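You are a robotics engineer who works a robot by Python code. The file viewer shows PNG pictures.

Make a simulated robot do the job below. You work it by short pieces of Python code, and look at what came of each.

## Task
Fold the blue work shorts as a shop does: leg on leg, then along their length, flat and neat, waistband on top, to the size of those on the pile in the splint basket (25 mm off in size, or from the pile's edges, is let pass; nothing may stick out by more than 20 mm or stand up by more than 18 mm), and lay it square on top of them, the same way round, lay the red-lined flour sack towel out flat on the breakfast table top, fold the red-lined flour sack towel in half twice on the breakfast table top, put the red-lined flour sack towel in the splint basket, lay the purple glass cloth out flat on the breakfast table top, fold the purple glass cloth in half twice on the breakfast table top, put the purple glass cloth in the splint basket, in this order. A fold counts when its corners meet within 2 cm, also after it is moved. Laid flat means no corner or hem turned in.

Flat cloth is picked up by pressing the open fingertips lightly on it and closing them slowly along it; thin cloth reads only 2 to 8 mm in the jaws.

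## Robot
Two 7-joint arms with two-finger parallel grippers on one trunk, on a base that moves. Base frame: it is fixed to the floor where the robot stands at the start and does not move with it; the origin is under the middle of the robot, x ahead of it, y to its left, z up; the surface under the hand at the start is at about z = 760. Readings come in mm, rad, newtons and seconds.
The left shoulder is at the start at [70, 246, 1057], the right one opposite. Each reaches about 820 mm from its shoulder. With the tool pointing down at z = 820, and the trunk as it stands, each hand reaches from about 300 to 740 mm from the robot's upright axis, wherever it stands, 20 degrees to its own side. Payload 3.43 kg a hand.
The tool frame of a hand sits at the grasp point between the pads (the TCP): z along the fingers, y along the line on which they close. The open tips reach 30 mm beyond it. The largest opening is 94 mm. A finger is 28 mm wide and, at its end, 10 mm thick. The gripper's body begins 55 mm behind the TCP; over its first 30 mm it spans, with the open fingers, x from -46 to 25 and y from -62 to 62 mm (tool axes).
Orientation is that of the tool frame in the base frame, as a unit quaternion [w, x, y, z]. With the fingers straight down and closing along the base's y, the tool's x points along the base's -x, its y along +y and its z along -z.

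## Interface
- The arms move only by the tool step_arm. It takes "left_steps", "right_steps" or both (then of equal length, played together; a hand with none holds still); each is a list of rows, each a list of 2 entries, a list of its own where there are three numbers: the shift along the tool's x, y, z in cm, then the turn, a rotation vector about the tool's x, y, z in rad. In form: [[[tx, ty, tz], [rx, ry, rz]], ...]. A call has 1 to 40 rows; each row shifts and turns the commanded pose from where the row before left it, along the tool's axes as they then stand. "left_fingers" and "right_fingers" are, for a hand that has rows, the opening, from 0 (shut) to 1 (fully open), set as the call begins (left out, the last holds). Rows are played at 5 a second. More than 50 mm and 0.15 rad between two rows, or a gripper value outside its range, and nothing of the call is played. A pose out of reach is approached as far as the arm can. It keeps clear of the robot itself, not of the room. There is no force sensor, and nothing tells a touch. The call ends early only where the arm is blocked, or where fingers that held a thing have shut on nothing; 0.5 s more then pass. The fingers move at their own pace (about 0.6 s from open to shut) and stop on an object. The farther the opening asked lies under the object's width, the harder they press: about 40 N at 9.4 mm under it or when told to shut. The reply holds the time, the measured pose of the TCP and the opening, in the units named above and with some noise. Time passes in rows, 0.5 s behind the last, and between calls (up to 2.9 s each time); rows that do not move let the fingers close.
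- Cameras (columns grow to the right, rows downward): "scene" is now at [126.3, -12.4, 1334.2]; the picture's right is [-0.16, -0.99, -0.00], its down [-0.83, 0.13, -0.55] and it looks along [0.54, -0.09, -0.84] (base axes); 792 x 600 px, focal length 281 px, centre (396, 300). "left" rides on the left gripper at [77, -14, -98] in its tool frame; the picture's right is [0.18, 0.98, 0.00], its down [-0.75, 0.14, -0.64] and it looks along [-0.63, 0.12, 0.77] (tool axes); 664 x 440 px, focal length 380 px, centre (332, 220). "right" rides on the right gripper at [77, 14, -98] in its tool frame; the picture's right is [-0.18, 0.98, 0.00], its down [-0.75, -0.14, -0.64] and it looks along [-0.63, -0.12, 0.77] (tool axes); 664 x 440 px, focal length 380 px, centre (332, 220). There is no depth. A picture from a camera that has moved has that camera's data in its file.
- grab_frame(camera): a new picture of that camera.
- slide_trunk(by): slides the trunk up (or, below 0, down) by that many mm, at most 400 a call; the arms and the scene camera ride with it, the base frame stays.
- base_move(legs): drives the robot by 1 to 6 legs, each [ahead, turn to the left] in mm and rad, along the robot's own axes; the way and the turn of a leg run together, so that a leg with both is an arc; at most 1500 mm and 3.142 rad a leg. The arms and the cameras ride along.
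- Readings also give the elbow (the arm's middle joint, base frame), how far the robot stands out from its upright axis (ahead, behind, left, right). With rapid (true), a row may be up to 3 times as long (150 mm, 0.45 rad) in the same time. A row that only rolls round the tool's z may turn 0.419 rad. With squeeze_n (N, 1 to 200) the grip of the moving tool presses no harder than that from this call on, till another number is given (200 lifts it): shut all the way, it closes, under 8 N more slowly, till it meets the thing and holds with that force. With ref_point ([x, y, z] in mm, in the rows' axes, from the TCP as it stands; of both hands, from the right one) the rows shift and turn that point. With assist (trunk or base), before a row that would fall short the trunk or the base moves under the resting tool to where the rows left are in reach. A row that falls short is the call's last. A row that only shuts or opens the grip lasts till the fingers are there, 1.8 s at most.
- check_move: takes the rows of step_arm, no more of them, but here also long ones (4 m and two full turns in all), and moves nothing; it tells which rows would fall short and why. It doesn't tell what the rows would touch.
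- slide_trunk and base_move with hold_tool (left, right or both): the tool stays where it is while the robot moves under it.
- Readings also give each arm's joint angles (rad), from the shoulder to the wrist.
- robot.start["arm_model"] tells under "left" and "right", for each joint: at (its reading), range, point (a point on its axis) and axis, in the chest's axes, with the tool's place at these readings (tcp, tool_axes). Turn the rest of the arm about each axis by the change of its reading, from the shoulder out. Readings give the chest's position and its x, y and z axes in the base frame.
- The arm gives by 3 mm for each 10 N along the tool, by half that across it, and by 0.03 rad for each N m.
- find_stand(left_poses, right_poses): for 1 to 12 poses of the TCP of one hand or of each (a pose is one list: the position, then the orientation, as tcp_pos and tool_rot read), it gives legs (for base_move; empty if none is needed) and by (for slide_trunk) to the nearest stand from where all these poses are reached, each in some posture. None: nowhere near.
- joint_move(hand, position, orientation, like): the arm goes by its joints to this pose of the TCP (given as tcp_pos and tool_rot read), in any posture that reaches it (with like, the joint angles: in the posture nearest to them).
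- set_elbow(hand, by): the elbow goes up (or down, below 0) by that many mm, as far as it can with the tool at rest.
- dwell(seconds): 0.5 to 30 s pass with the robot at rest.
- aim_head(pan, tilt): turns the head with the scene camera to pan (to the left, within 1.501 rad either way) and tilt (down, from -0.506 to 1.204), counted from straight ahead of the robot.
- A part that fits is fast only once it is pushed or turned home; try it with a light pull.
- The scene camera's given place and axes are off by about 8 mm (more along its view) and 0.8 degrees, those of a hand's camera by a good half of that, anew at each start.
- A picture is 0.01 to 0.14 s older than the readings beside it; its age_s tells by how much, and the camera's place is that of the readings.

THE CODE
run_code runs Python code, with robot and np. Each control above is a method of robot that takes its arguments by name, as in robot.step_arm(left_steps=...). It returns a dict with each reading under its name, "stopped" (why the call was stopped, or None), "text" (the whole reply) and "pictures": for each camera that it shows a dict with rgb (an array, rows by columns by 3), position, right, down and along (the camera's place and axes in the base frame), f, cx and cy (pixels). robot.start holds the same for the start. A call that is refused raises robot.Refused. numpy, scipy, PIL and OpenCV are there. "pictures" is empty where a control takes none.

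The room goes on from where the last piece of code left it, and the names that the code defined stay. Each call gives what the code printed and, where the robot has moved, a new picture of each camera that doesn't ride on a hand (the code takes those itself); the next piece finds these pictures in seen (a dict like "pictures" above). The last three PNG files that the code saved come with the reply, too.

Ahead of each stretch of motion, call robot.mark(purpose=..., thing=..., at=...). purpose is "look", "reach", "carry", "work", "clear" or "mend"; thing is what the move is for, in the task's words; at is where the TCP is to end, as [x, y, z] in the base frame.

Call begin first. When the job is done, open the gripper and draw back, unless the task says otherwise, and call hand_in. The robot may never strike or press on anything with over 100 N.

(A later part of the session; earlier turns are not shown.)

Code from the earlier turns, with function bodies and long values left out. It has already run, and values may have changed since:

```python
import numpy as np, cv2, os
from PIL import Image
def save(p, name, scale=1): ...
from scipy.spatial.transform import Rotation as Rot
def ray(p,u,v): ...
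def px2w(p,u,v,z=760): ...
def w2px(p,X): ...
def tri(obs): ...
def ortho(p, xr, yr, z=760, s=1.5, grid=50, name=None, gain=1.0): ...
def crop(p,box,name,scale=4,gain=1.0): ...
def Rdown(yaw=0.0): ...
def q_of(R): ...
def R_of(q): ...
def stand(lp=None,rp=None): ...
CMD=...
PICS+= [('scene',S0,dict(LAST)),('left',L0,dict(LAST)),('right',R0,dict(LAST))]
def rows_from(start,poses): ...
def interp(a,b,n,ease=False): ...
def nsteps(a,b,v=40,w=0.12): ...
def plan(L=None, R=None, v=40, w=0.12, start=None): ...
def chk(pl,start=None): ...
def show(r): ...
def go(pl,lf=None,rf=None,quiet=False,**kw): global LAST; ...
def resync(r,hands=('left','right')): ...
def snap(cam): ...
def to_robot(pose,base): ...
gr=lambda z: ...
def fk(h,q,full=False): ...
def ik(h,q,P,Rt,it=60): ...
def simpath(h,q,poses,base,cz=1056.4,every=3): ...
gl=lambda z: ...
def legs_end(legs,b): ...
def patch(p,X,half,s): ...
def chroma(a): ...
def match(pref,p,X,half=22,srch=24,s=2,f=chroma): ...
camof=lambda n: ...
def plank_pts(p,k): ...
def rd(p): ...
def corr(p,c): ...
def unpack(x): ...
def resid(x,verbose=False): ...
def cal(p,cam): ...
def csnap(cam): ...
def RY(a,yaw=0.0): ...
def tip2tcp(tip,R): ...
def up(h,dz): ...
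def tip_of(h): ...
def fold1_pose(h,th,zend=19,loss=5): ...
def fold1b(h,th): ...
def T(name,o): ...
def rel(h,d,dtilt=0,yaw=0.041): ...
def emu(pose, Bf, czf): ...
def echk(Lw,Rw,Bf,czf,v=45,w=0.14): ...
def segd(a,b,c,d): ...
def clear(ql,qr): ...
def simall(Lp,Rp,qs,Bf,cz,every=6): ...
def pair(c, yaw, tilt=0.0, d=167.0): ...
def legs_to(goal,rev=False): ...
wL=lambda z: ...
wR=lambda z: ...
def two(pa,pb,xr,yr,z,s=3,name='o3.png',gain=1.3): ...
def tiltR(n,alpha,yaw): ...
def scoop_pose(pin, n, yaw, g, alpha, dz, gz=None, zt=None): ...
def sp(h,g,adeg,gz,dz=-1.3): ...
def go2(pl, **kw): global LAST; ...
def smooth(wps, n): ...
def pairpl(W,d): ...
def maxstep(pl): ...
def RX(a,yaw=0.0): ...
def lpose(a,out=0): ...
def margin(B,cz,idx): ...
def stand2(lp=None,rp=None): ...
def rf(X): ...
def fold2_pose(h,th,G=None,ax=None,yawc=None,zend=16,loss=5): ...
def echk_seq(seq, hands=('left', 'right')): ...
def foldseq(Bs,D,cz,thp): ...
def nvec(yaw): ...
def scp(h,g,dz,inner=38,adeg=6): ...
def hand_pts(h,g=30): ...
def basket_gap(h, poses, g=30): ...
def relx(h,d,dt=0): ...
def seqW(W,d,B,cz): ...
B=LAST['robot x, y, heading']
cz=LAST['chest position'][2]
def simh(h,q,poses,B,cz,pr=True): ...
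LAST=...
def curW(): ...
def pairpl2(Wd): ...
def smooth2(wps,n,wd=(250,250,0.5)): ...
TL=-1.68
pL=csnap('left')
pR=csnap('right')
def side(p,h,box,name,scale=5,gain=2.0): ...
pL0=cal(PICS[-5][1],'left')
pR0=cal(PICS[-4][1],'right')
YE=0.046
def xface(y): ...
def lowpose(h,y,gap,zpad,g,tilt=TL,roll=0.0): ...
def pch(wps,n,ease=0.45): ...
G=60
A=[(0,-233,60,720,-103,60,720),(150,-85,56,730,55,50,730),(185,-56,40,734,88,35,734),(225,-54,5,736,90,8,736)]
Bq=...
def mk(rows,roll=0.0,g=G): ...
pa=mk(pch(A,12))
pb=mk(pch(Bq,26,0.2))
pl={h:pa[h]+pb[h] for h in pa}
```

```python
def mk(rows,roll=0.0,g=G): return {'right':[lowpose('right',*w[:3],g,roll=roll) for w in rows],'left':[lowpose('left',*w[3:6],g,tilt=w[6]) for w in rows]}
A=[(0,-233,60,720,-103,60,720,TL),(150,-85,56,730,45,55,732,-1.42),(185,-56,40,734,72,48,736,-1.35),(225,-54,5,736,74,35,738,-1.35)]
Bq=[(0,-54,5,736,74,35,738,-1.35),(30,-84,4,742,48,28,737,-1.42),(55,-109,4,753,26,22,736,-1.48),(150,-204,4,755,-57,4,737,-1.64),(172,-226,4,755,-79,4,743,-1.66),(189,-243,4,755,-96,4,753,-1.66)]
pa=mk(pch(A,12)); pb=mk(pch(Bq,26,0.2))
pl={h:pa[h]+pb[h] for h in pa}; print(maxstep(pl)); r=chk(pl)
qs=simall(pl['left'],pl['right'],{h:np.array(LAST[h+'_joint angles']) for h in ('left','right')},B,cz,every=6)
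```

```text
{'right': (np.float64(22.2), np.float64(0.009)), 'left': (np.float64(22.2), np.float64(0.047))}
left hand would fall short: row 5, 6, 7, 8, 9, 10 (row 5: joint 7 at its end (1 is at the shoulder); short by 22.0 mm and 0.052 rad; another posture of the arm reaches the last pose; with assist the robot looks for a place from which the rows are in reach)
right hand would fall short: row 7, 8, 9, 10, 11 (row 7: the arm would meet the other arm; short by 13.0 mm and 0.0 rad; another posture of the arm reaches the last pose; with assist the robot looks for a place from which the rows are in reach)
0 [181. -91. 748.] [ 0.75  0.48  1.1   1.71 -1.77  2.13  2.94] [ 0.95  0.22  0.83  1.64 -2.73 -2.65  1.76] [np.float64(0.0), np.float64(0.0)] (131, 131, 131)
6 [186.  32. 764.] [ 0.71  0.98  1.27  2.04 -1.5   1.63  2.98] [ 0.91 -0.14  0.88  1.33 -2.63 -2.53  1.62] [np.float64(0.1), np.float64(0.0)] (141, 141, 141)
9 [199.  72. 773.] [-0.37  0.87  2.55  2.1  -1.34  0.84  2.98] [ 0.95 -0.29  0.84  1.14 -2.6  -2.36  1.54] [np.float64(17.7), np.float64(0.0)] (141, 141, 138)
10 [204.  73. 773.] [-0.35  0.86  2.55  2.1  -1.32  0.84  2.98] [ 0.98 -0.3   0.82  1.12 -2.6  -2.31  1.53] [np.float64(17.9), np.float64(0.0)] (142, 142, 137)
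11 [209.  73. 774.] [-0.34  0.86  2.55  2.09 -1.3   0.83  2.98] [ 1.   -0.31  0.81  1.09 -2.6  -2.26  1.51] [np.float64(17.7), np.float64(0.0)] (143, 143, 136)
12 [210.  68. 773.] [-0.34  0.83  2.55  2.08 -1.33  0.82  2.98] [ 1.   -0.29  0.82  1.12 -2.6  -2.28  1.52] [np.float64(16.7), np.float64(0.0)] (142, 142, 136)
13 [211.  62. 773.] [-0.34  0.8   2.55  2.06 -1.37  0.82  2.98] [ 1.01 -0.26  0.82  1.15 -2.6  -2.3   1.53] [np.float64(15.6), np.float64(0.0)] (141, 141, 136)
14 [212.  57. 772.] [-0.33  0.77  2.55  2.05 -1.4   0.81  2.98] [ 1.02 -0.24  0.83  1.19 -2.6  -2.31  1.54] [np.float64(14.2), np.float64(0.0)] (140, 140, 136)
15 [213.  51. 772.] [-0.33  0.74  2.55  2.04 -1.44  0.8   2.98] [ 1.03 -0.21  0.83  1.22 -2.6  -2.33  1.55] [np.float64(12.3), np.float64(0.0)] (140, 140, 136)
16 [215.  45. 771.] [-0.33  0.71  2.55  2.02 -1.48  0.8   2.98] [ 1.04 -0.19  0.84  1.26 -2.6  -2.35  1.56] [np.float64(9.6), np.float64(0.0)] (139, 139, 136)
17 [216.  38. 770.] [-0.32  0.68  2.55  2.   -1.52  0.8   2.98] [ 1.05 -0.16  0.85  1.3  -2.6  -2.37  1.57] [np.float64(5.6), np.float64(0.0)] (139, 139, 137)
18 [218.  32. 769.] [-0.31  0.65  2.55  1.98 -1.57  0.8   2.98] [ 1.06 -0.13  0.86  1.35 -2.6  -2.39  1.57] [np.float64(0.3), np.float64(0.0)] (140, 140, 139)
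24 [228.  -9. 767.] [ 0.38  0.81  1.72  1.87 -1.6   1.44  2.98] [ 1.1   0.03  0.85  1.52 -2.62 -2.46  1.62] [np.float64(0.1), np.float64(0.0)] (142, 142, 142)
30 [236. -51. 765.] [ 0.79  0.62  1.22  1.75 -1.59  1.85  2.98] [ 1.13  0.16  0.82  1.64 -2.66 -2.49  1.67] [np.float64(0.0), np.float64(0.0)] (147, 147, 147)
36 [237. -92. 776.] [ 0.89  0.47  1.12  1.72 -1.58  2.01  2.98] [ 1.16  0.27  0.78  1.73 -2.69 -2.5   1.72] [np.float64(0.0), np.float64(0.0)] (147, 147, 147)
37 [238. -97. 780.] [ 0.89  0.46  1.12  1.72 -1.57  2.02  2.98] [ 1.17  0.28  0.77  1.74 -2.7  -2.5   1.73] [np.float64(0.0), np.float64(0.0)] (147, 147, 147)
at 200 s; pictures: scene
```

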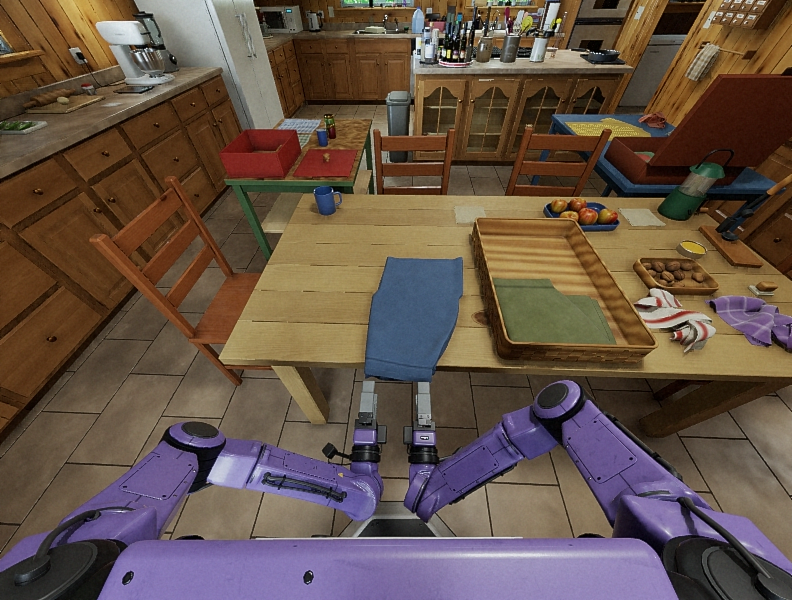

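```python
def mk(rows,roll=0.0,g=G): return {'right':[lowpose('right',*w[:3],g,roll=roll) for w in rows],'left':[lowpose('left',*w[3:6],g,roll=w[6]) for w in rows]}
A=[(0,-233,60,720,-103,60,720,0),(150,-85,56,730,55,55,732,-0.42),(185,-56,40,734,86,48,736,-0.5),(225,-54,5,736,88,35,738,-0.5)]
Bq=[(0,-54,5,736,88,35,738,-0.5),(30,-84,4,742,60,28,737,-0.44),(55,-109,4,753,36,22,736,-0.38),(150,-204,4,755,-57,5,737,-0.14),(172,-226,4,755,-79,4,743,-0.07),(189,-243,4,755,-96,4,753,-0.02)]
pa=mk(pch(A,12)); pb=mk(pch(Bq,26,0.2))
pl={h:pa[h]+pb[h] for h in pa}; print(maxstep(pl)); r=chk(pl)
qs=simall(pl['left'],pl['right'],{h:np.array(LAST[h+'_joint angles']) for h in ('left','right')},B,cz,every=6)
```

```text
{'right': (np.float64(22.2), np.float64(0.009)), 'left': (np.float64(25.4), np.float64(0.062))}
left hand would fall short: row 4, 5, 6, 7, 8, 9, 11 (row 4: joint 6, 7 at its end (1 is at the shoulder); short by 11.0 mm and 0.035 rad; another posture of the arm reaches the last pose; with assist the robot looks for a place from which the rows are in reach)
right hand would fall short: row 7, 8, 9, 10, 11, 12 (row 7: the arm would meet the other arm; short by 11.0 mm and 0.0 rad; another posture of the arm reaches the last pose; with assist the robot looks for a place from which the rows are in reach)
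0 [181. -89. 747.] [ 0.74  0.48  1.1   1.7  -1.79  2.14  2.98] [ 0.95  0.22  0.83  1.64 -2.73 -2.65  1.76] [np.float64(0.0), np.float64(0.0)] (132, 132, 132)
3 [179. -24. 750.] [ 1.23  0.23  0.44  1.79 -1.78  2.84  2.98] [ 0.92  0.07  0.87  1.52 -2.68 -2.62  1.7 ] [np.float64(4.2), np.float64(0.0)] (141, 141, 141)
4 [178.   1. 752.] [ 1.26  0.25  0.39  1.81 -1.82  2.84  2.98] [ 0.92 -0.    0.88  1.46 -2.66 -2.59  1.67] [np.float64(10.8), np.float64(0.0)] (144, 144, 144)
5 [178.  27. 753.] [ 1.29  0.28  0.33  1.83 -1.86  2.84  2.98] [ 0.91 -0.07  0.88  1.39 -2.65 -2.57  1.65] [np.float64(18.1), np.float64(0.0)] (147, 147, 146)
6 [179.  51. 755.] [ 1.31  0.3   0.27  1.83 -1.91  2.84  2.98] [ 0.91 -0.14  0.88  1.33 -2.63 -2.53  1.62] [np.float64(25.9), np.float64(0.0)] (149, 149, 148)
7 [179.  75. 757.] [ 1.33  0.33  0.23  1.82 -1.97  2.84  2.98] [ 0.91 -0.21  0.87  1.25 -2.62 -2.49  1.59] [np.float64(34.0), np.float64(0.0)] (152, 152, 149)
8 [183.  97. 758.] [ 1.34  0.34  0.18  1.81 -2.    2.84  2.98] [ 0.93 -0.28  0.85  1.17 -2.61 -2.41  1.56] [np.float64(41.9), np.float64(0.0)] (155, 155, 149)
9 [188. 100. 760.] [ 1.35  0.32  0.16  1.8  -1.98  2.84  2.98] [ 0.95 -0.29  0.84  1.14 -2.6  -2.36  1.54] [np.float64(43.4), np.float64(0.0)] (156, 156, 148)
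10 [193. 101. 761.] [ 1.36  0.29  0.14  1.79 -1.95  2.84  2.98] [ 0.98 -0.3   0.82  1.12 -2.6  -2.31  1.53] [np.float64(44.1), np.float64(0.0)] (157, 157, 146)
11 [197. 101. 761.] [ 1.37  0.27  0.12  1.78 -1.91  2.84  2.98] [ 1.   -0.31  0.81  1.09 -2.6  -2.26  1.51] [np.float64(44.3), np.float64(0.0)] (159, 159, 144)
12 [199.  95. 761.] [ 1.37  0.24  0.12  1.78 -1.87  2.84  2.98] [ 1.   -0.29  0.82  1.12 -2.6  -2.28  1.52] [np.float64(42.3), np.float64(0.0)] (159, 159, 146)
13 [201.  89. 761.] [ 1.38  0.22  0.12  1.78 -1.83  2.84  2.98] [ 1.01 -0.26  0.82  1.15 -2.6  -2.3   1.53] [np.float64(39.7), np.float64(0.0)] (159, 159, 147)
14 [202.  83. 761.] [ 1.38  0.19  0.12  1.79 -1.78  2.84  2.98] [ 1.02 -0.24  0.83  1.19 -2.6  -2.31  1.54] [np.float64(36.1), np.float64(0.0)] (159, 159, 149)
15 [204.  76. 761.] [ 1.4   0.15  0.11  1.79 -1.67  2.84  2.98] [ 1.03 -0.21  0.83  1.22 -2.6  -2.33  1.55] [np.float64(25.2), np.float64(0.0)] (159, 159, 153)
18 [211.  54. 760.] [ 1.35  0.41  0.36  1.81 -1.57  2.52  2.98] [ 1.06 -0.13  0.86  1.35 -2.6  -2.39  1.57] [np.float64(0.4), np.float64(0.0)] (159, 159, 158)
24 [223.   5. 761.] [ 1.2   0.5   0.65  1.78 -1.57  2.3   2.98] [ 1.1   0.03  0.85  1.52 -2.62 -2.46  1.62] [np.float64(0.2), np.float64(0.0)] (156, 156, 156)
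30 [233. -46. 763.] [ 1.04  0.48  0.88  1.72 -1.57  2.16  2.98] [ 1.13  0.16  0.82  1.64 -2.66 -2.49  1.67] [np.float64(0.1), np.float64(0.0)] (153, 153, 153)
36 [237. -90. 775.] [ 0.97  0.42  1.    1.7  -1.57  2.12  2.98] [ 1.16  0.27  0.78  1.73 -2.69 -2.5   1.72] [np.float64(0.0), np.float64(0.0)] (148, 148, 148)
37 [237. -97. 780.] [ 0.97  0.41  1.01  1.71 -1.57  2.13  2.98] [ 1.17  0.28  0.77  1.74 -2.7  -2.5   1.73] [np.float64(0.0), np.float64(0.0)] (148, 148, 148)
at 200 s; pictures: scene
```

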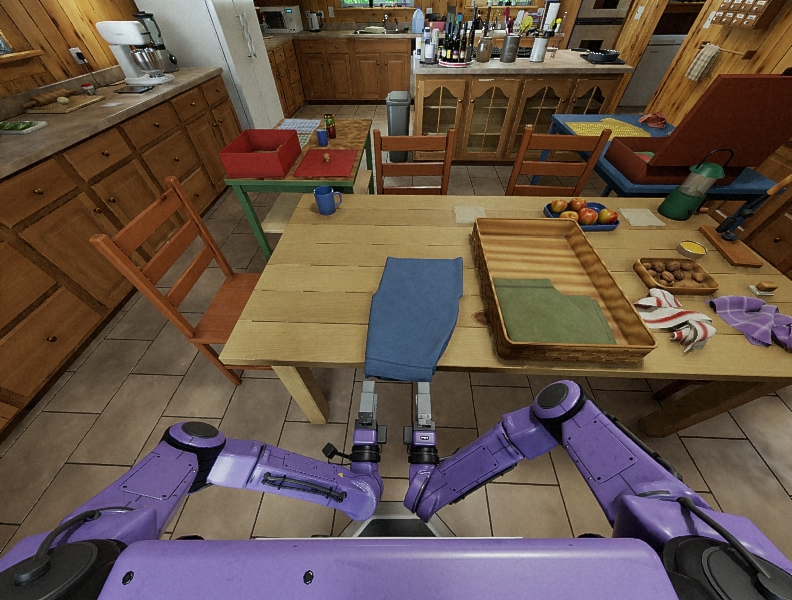

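```python
A=[(0,-233,60,720,-103,60,720,0),(150,-85,56,730,72,55,732,0.42),(185,-56,40,734,102,48,736,0.5),(225,-54,5,736,104,35,738,0.5)]
Bq=[(0,-54,5,736,104,35,738,0.5),(30,-84,4,742,74,28,737,0.44),(55,-109,4,753,48,22,736,0.38),(150,-204,4,755,-54,5,737,0.14),(172,-226,4,755,-78,4,743,0.07),(189,-243,4,755,-96,4,753,0.02)]
pa=mk(pch(A,12)); pb=mk(pch(Bq,26,0.2))
pl={h:pa[h]+pb[h] for h in pa}; print(maxstep(pl)); r=chk(pl)
qs=simall(pl['left'],pl['right'],{h:np.array(LAST[h+'_joint angles']) for h in ('left','right')},B,cz,every=6)
```

```text
{'right': (np.float64(22.2), np.float64(0.009)), 'left': (np.float64(24.1), np.float64(0.062))}
every row is in reach
0 [181. -89. 747.] [ 0.74  0.48  1.1   1.7  -1.79  2.13  2.9 ] [ 0.95  0.22  0.83  1.64 -2.73 -2.65  1.76] [np.float64(0.0), np.float64(0.0)] (133, 133, 133)
6 [179.  46. 755.] [ 0.87  0.85  0.98  1.85 -1.81  2.01  2.83] [ 0.91 -0.14  0.88  1.33 -2.63 -2.53  1.62] [np.float64(0.0), np.float64(0.0)] (145, 145, 145)
12 [200.  83. 761.] [ 0.94  0.92  0.95  1.83 -1.75  1.91  2.86] [ 1.   -0.29  0.82  1.12 -2.6  -2.28  1.52] [np.float64(0.0), np.float64(0.0)] (148, 148, 146)
18 [211.  43. 760.] [ 0.92  0.82  0.99  1.81 -1.71  1.94  2.87] [ 1.06 -0.13  0.86  1.35 -2.6  -2.39  1.57] [np.float64(0.0), np.float64(0.0)] (149, 149, 148)
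24 [223.  -4. 761.] [ 0.9   0.69  1.04  1.77 -1.66  1.97  2.89] [ 1.1   0.03  0.85  1.52 -2.62 -2.46  1.62] [np.float64(0.0), np.float64(0.0)] (148, 148, 148)
30 [233. -52. 763.] [ 0.88  0.56  1.09  1.71 -1.63  1.99  2.93] [ 1.13  0.16  0.82  1.64 -2.66 -2.49  1.67] [np.float64(0.0), np.float64(0.0)] (147, 147, 147)
36 [237. -92. 775.] [ 0.86  0.47  1.13  1.7  -1.61  2.01  2.97] [ 1.16  0.27  0.78  1.73 -2.69 -2.5   1.72] [np.float64(0.0), np.float64(0.0)] (147, 147, 147)
37 [237. -98. 780.] [ 0.86  0.46  1.14  1.71 -1.61  2.01  2.97] [ 1.17  0.28  0.77  1.74 -2.7  -2.5   1.73] [np.float64(0.0), np.float64(0.0)] (147, 147, 147)
at 200 s; pictures: scene
```

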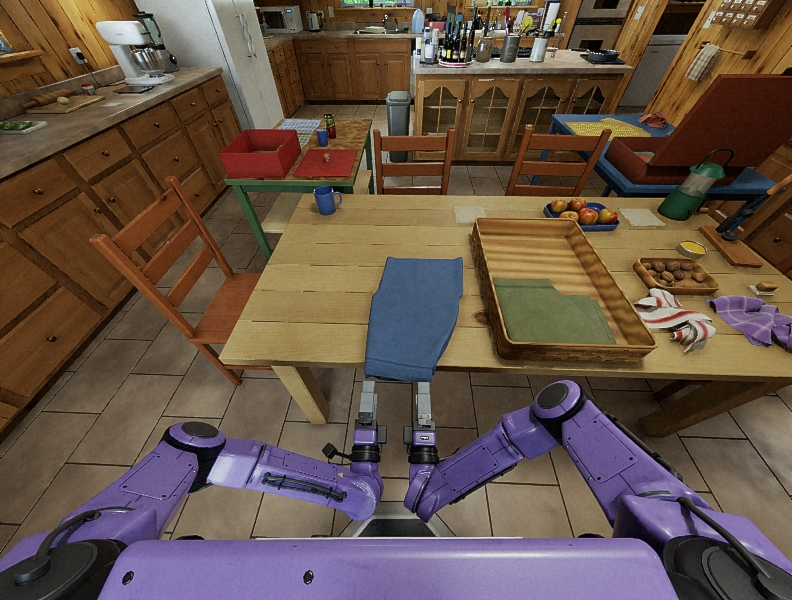

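```python
rowsB=pch(Bq,26,0.2); print(np.round(rowsB[10]))
pl={h:pa[h]+pb[h][:11] for h in pa}
robot.mark(purpose='reach',thing='waistband of the blue work shorts (lower finger under it)',at=[243,-243,782])
r=go2(pl,lf=G/94,rf=G/94)
pL=csnap('left'); pR=csnap('right')
side(pL,'left',(150,0,480,330),'a.png',3,1.8)
side(pR,'right',(180,0,520,330),'b.png',3,1.8)
```

```text
[-132.    4.  754.   23.   17.  736.    0.]
t 205.4 stopped None base [-214.2, -200.7, 0.09] chest z 1130
 left [219.1  12.5 760.6] err [-0.2  0.3 -0.4] rot err 0.004 w 60.5 j [ 0.9   0.74  1.03  1.78 -1.68  1.94  2.9 ] elbow [-13.0, 240.0, 975.0]
 right [ 237.9 -133.3  780.2] err [-0.8  0.6 -0.3] rot err 0.006 w 60.5 j [ 1.11 -0.06  0.82  1.46 -2.54 -2.46  1.65] elbow [121.0, -381.0, 984.0]
at 205 s; pictures: scene, a.png, b.png
```

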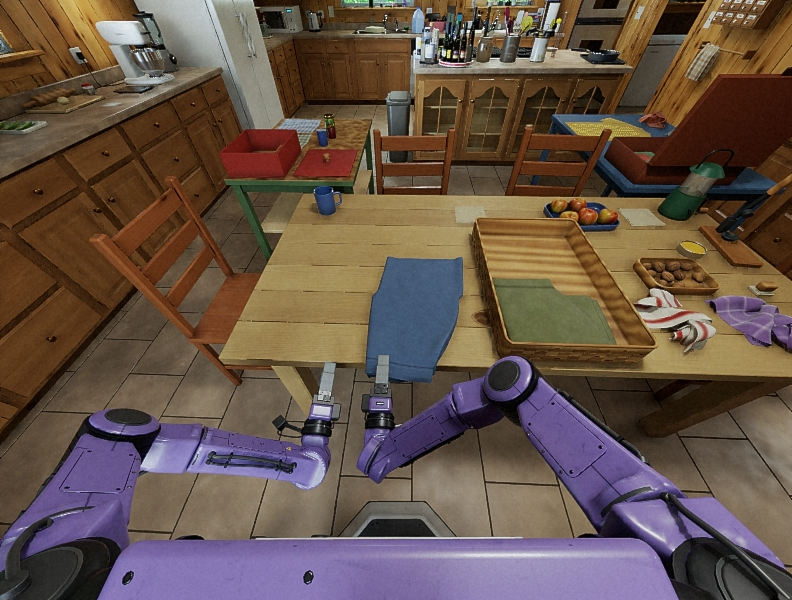

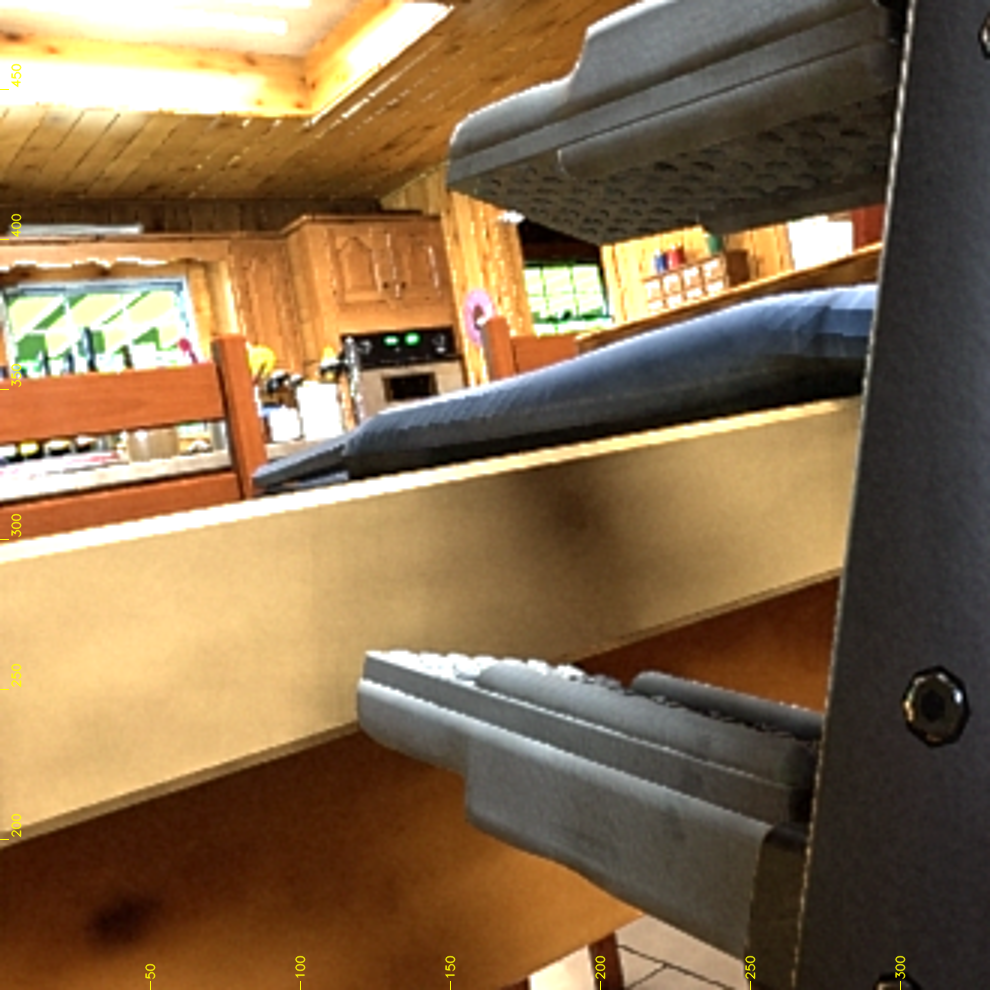

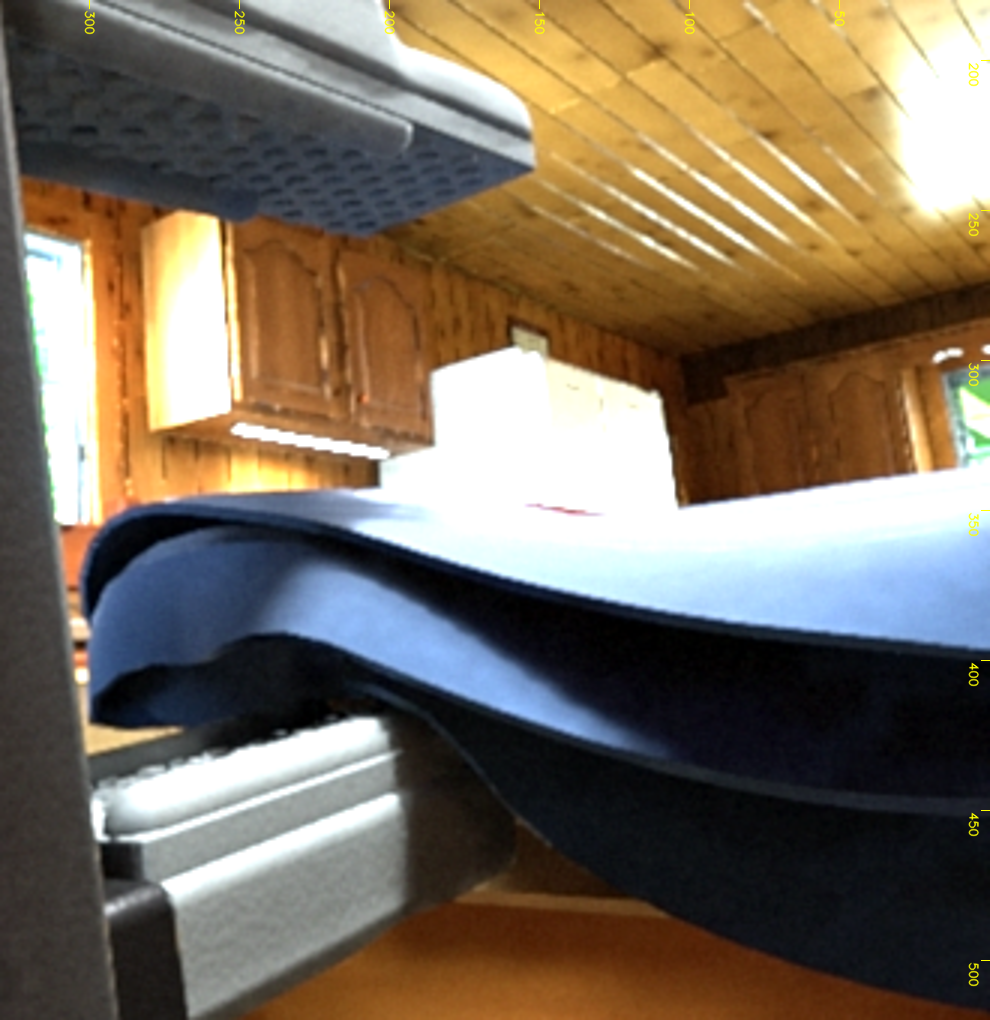

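```python
pl={h:pb[h][11:] for h in pa}
r=go2(pl)
pL=csnap('left'); pR=csnap('right'); ps=csnap('scene')
side(pL,'left',(150,0,480,330),'a.png',3,2.0)
side(pR,'right',(180,0,520,330),'b.png',3,2.0)
ortho(ps,(180,760),(-420,20),z=764,s=1.8,grid=50,name='c.png',gain=1.4)
```

```text
t 208.8 stopped None base [-214.2, -200.7, 0.09] chest z 1129
 left [237.1 -97.7 779.7] err [0.1 0.4 0.2] rot err 0.005 w 60.5 j [ 0.86  0.47  1.15  1.71 -1.61  2.    2.97] elbow [19.0, 172.0, 944.0]
 right [ 242.7 -244.8  781.3] err [-1.  -0.3 -0.3] rot err 0.006 w 60.5 j [ 1.19  0.25  0.74  1.74 -2.62 -2.54  1.78] elbow [137.0, -470.0, 1003.0]
at 209 s; pictures: scene, a.png, b.png, c.png
```

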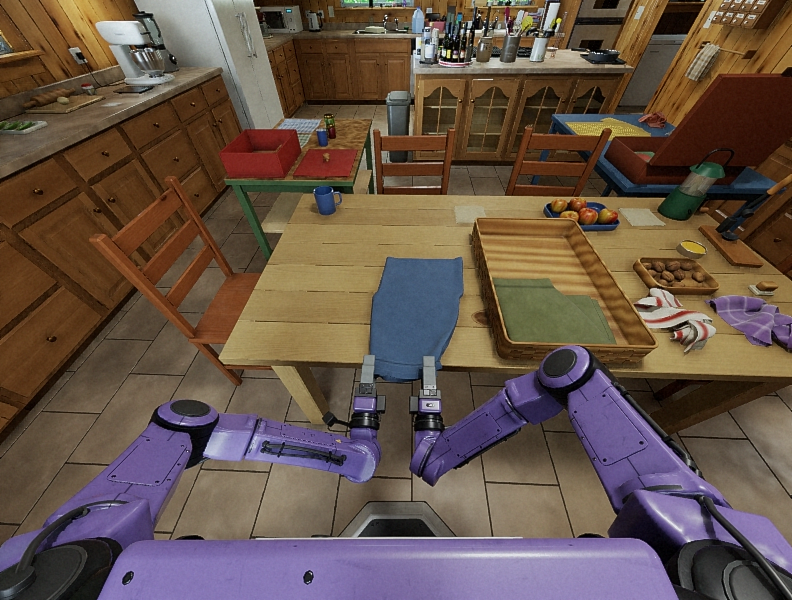

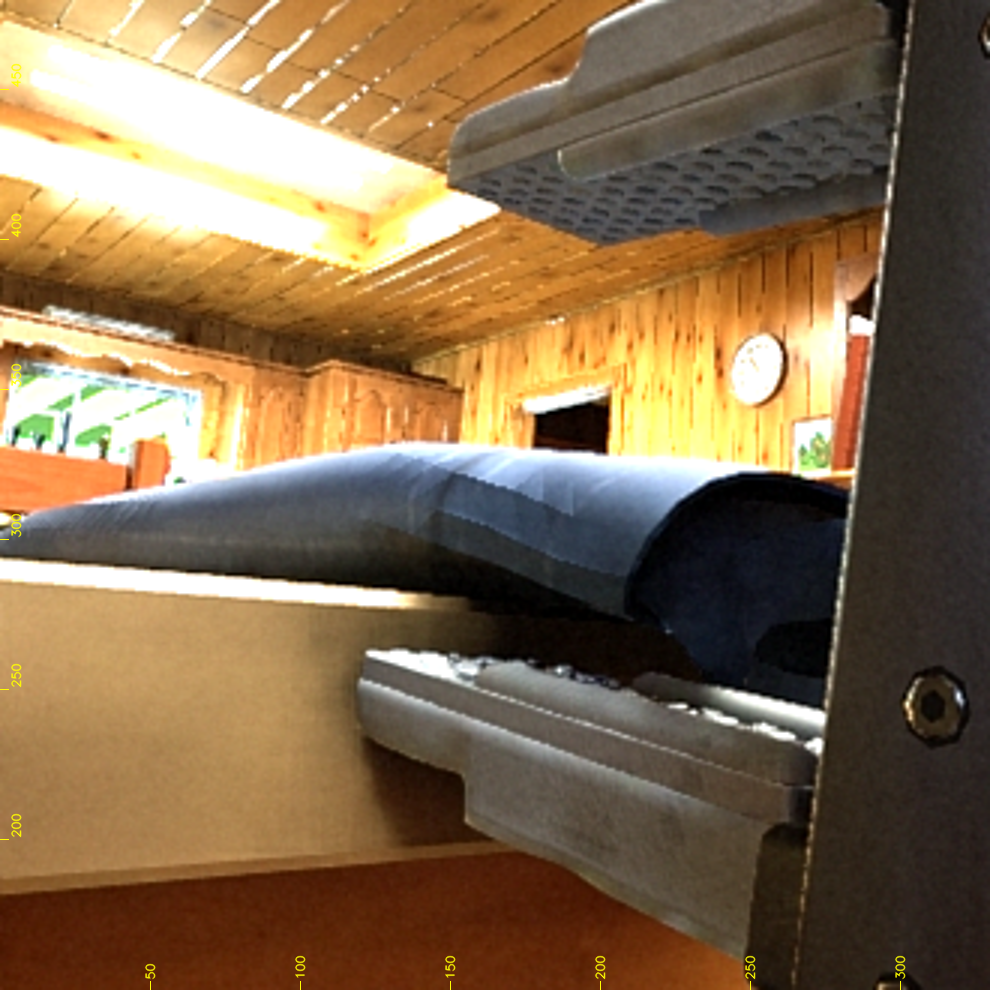

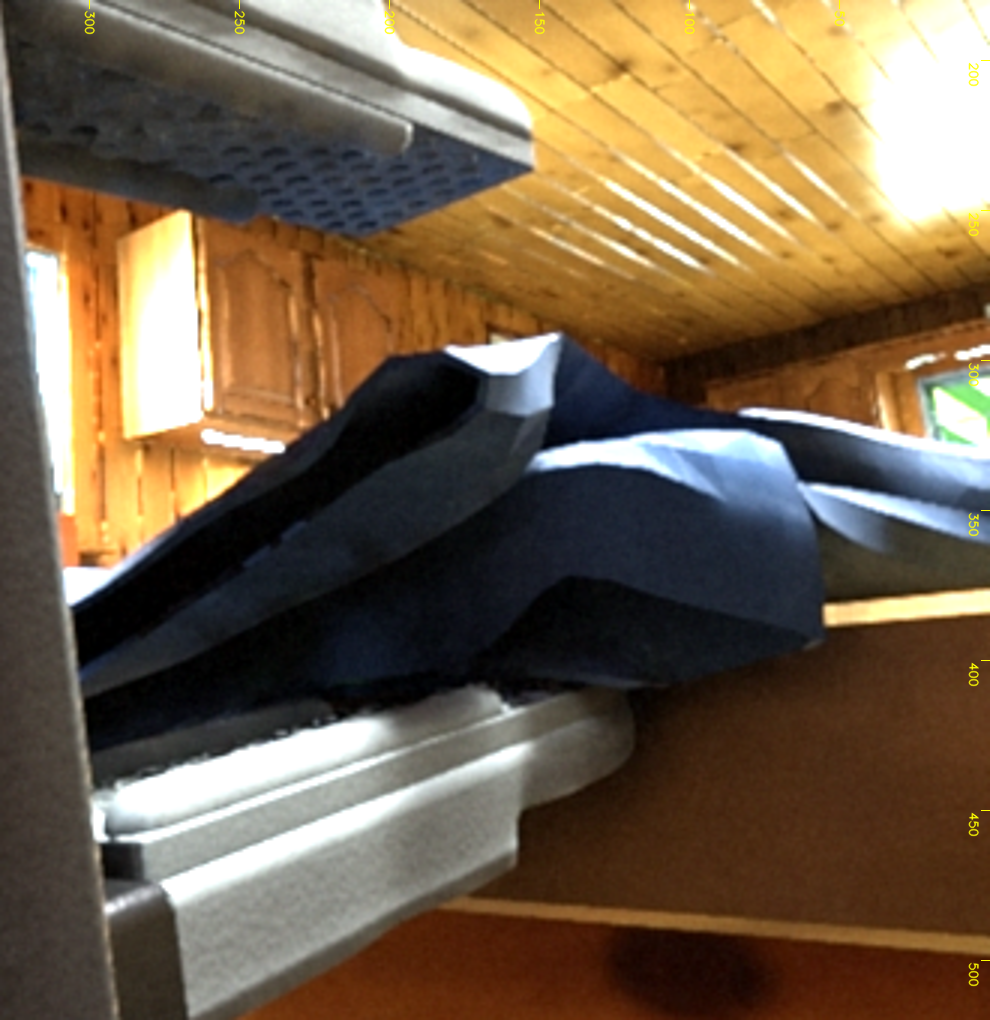

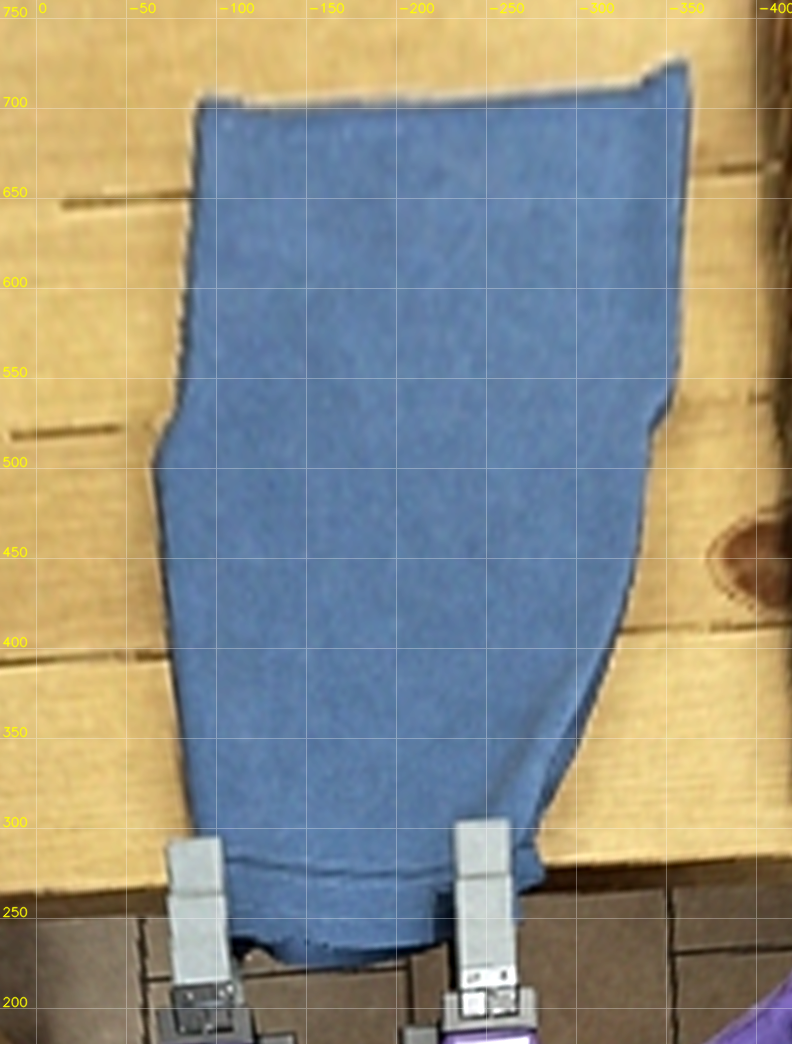

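```python
robot.mark(purpose='work',thing='waistband of the blue work shorts (grip all layers)',at=[240,-106,764])
L1=lowpose('left',-103,4,753,44,roll=0.02); L2=lowpose('left',-106,4,764,6,roll=0.02)
r=go2({'left':[L1,L2,L2,L2,L2]},lf=0.0,squeeze_n=22)
r=go2(plan(None,[lowpose('right',-274,3.5,756,G)],v=7))
pL=csnap('left'); pR=csnap('right'); ps=csnap('scene')
side(pL,'left',(150,0,480,330),'a.png',3,2.0)
side(pR,'right',(180,0,520,330),'b.png',3,2.4)
crop(ps,(340,320,480,420),'c.png',8,1.5)
```

```text
t 210.5 stopped None base [-214.2, -200.7, 0.09] chest z 1129
 left [ 240.  -107.2  763.6] err [-0.4  0.2 -0.1] rot err 0.003 w 20.4 j [ 0.84  0.41  1.14  1.62 -1.6   2.    3.  ] elbow [21.0, 157.0, 936.0]
 right [ 242.8 -244.6  781.2] err [-0.9 -0.1 -0.4] rot err 0.006 w 60.5 j [ 1.19  0.25  0.74  1.74 -2.62 -2.54  1.78] elbow [137.0, -470.0, 1003.0]
t 212.0 stopped None base [-214.2, -200.7, 0.09] chest z 1129
 left [ 240.4 -106.9  763.4] err [-0.   0.5 -0.3] rot err 0.005 w 9.9 j [ 0.84  0.41  1.14  1.62 -1.6   2.    3.  ] elbow [21.0, 157.0, 936.0]
 right [ 244.8 -275.3  782.5] err [-0.8  0.2 -0.1] rot err 0.006 w 60.5 j [ 1.23  0.32  0.69  1.79 -2.65 -2.54  1.82] elbow [138.0, -492.0, 1012.0]
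at 212 s; pictures: scene, a.png, b.png, c.png
```

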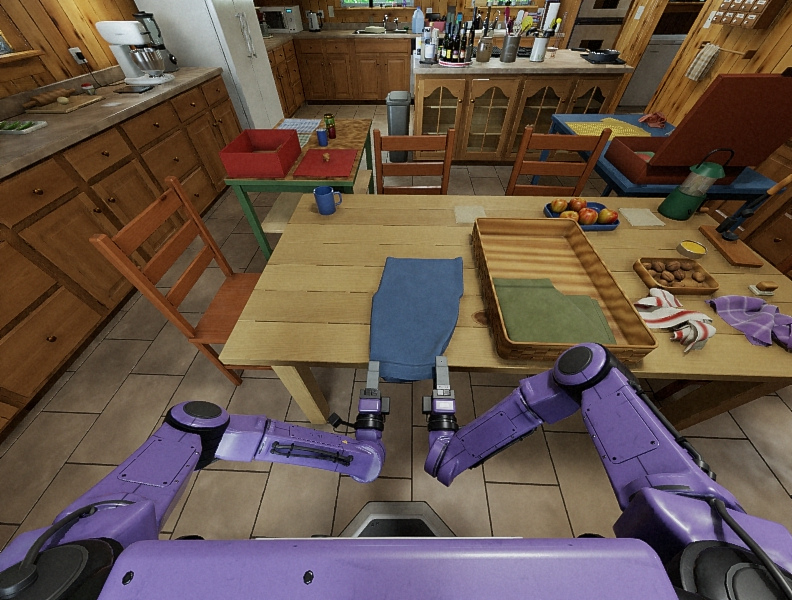

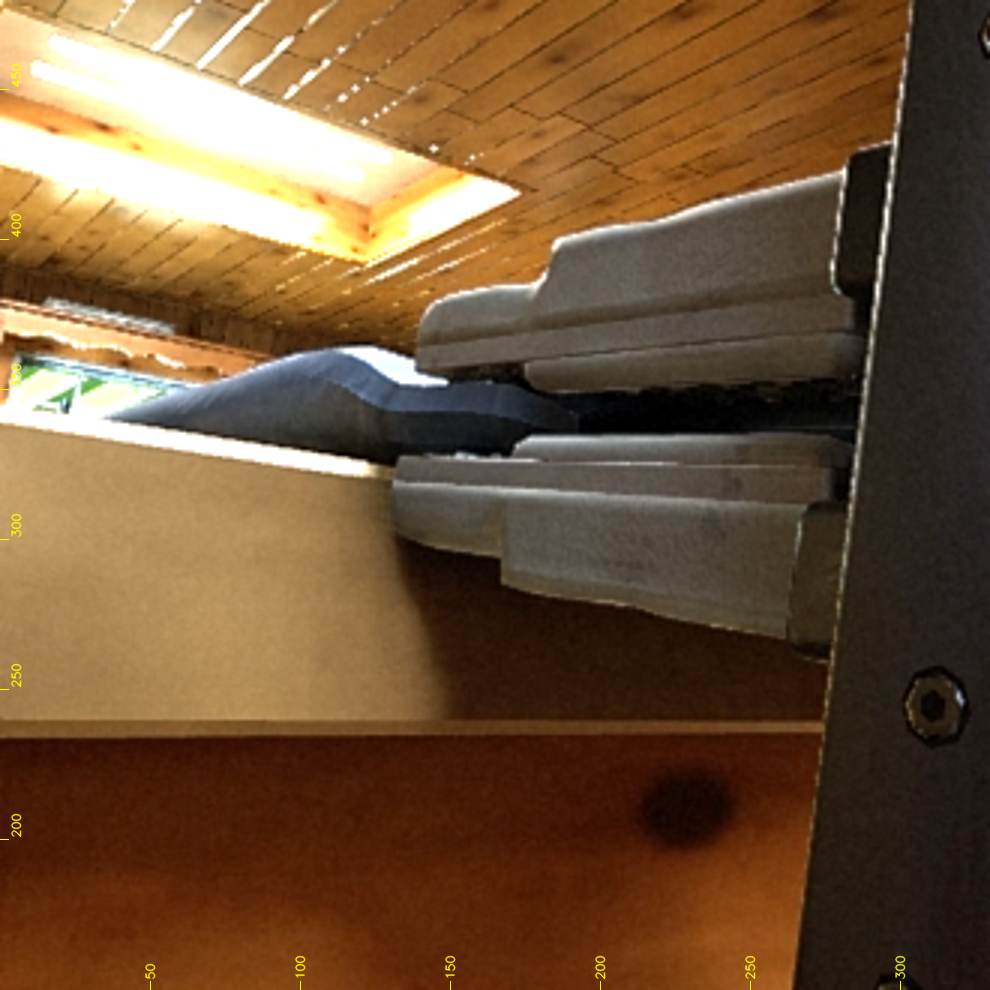

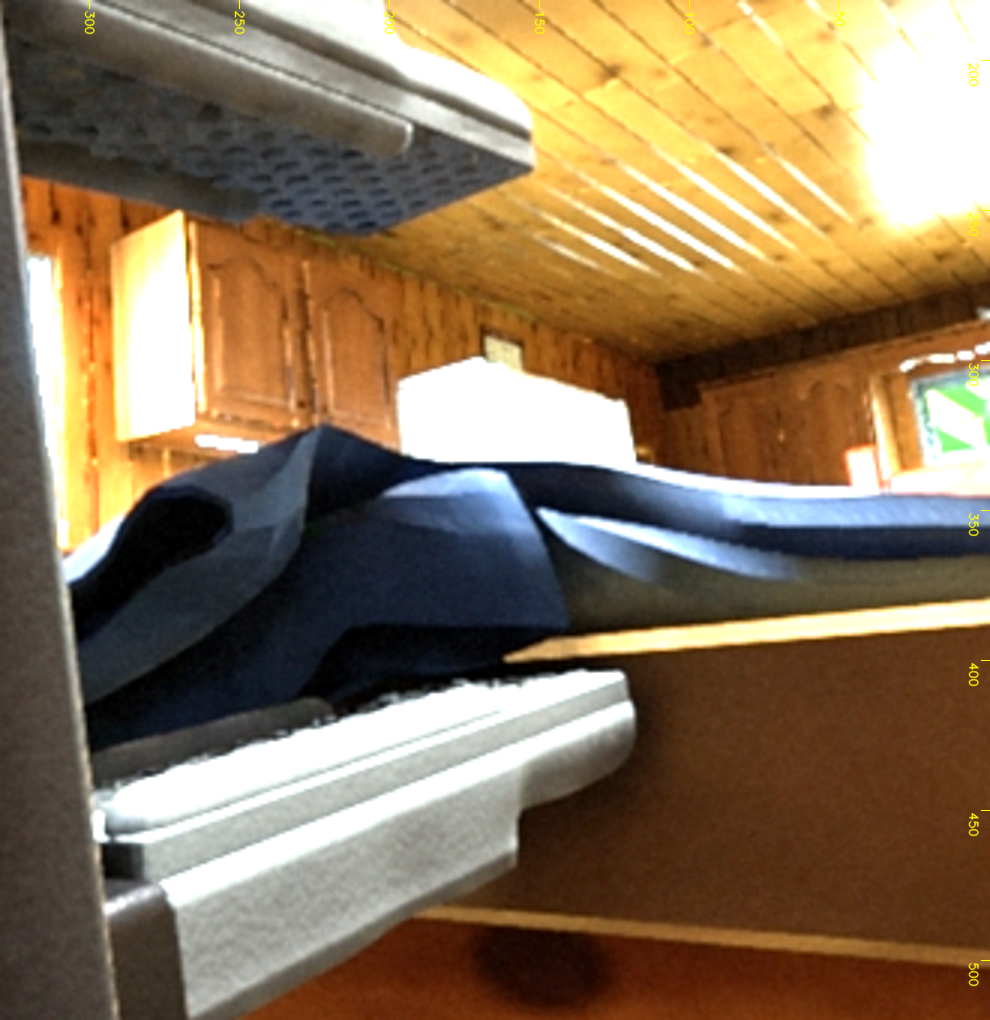

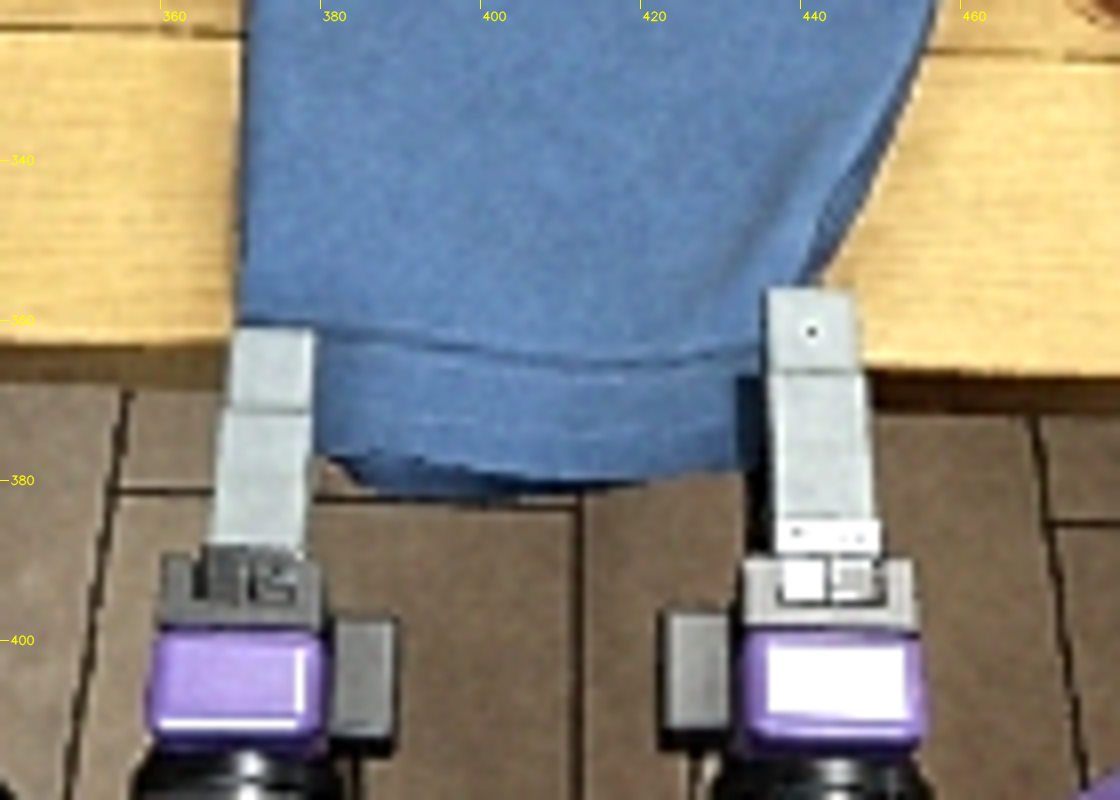

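```python
print([(i,c,round(s['time'])) for i,(c,p,s) in enumerate(PICS)][-7:])
pR1=cal(PICS[-5][1],'right')
print(np.round(pR1['position']),np.round(pR['position']))
T('corner',[(pR1,393,56.7),(pR,389,141.7)])
T('apex',[(pR1,325,73),(pR,337,162)])
T('upper corner',[(pR1,292,143),(pR,321.7,222.7)])
def px2y(p,u,v,y):
    d=ray(p,u,v); o=np.array(p['position']); return o+d*(y-o[1])/d[1]
for y in (-265,-272,-280): print(y,np.round(px2y(pR,389,141.7,y)),np.round(px2y(pR,337,162,y)),np.round(px2y(pR,321.7,222.7,y)))
side(pR,'right',(300,90,440,320),'b.png',6,3.5)
```

```text
[(100, 'right', 205), (101, 'left', 209), (102, 'right', 209), (103, 'scene', 209), (104, 'left', 212), (105, 'right', 212), (106, 'scene', 212)]
[ 157. -325.  755.] [ 159. -355.  756.]
corner [ 282.9 -279.1  758.5] [2.5 2.5]
apex [ 269.4 -281.9  777.5] [1.4 1.4]
upper corner [ 250.3 -270.9  785.2] [0.8 0.8]
-265 [ 306. -265.  762.] [ 295. -265.  784.] [ 257. -265.  786.]
-272 [ 295. -272.  761.] [ 284. -272.  782.] [ 249. -272.  784.]
-280 [ 282. -280.  761.] [ 272. -280.  780.] [ 241. -280.  781.]
at 212 s; pictures: b.png
```

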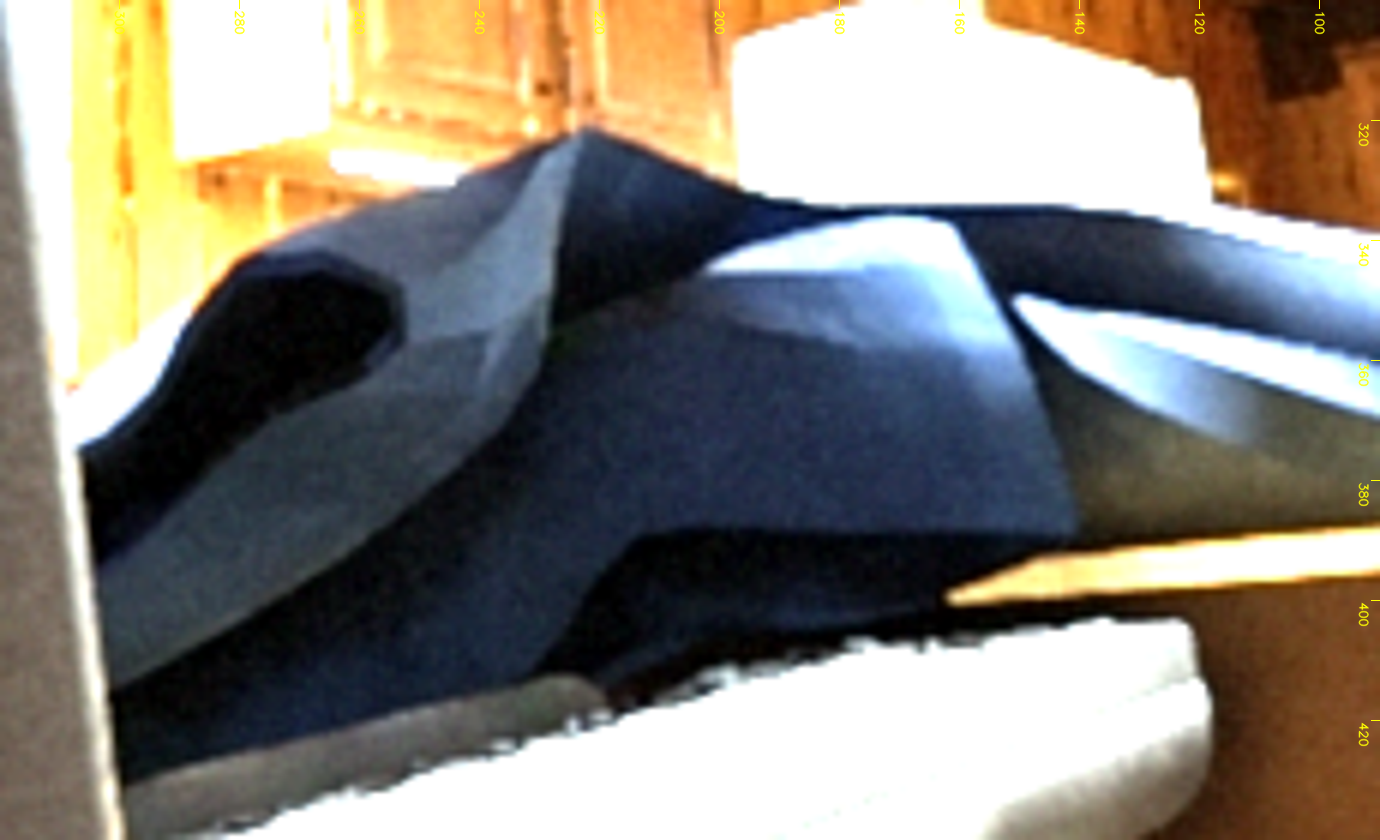

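```python
robot.mark(purpose='work',thing='waistband of the blue work shorts (smooth out its bent corner)',at=[245,-268,762])
r=go2(plan(None,[lowpose('right',-222,4,756,G)],v=11))
pR=csnap('right'); side(pR,'right',(180,0,520,330),'a.png',3,2.4)
r=go2(plan(None,[lowpose('right',-222,3.5,758.5,12.5)],v=3.2),rf=12.5/94)
pR=csnap('right'); side(pR,'right',(180,0,520,330),'b.png',3,2.4)
```

```text
t 213.5 stopped None base [-214.2, -200.7, 0.09] chest z 1129
 left [ 240.3 -106.7  763.3] err [-0.1  0.7 -0.4] rot err 0.005 w 9.9 j [ 0.84  0.41  1.14  1.62 -1.6   2.    3.  ] elbow [21.0, 157.0, 936.0]
 right [ 241.3 -223.2  781.8] err [-1.4  0.3 -0.8] rot err 0.007 w 60.5 j [ 1.18  0.2   0.76  1.7  -2.6  -2.54  1.76] elbow [136.0, -455.0, 998.0]
t 215.4 stopped None base [-214.2, -200.7, 0.09] chest z 1130
 left [ 240.4 -106.7  763.4] err [-0.   0.7 -0.3] rot err 0.005 w 9.9 j [ 0.84  0.41  1.14  1.62 -1.6   2.    3.  ] elbow [21.0, 157.0, 937.0]
 right [ 245.  -223.5  761.5] err [-0.8 -0.1  0.1] rot err 0.004 w 15.6 j [ 1.15  0.15  0.72  1.61 -2.59 -2.51  1.8 ] elbow [133.0, -442.0, 992.0]
at 216 s; pictures: scene, a.png, b.png
```

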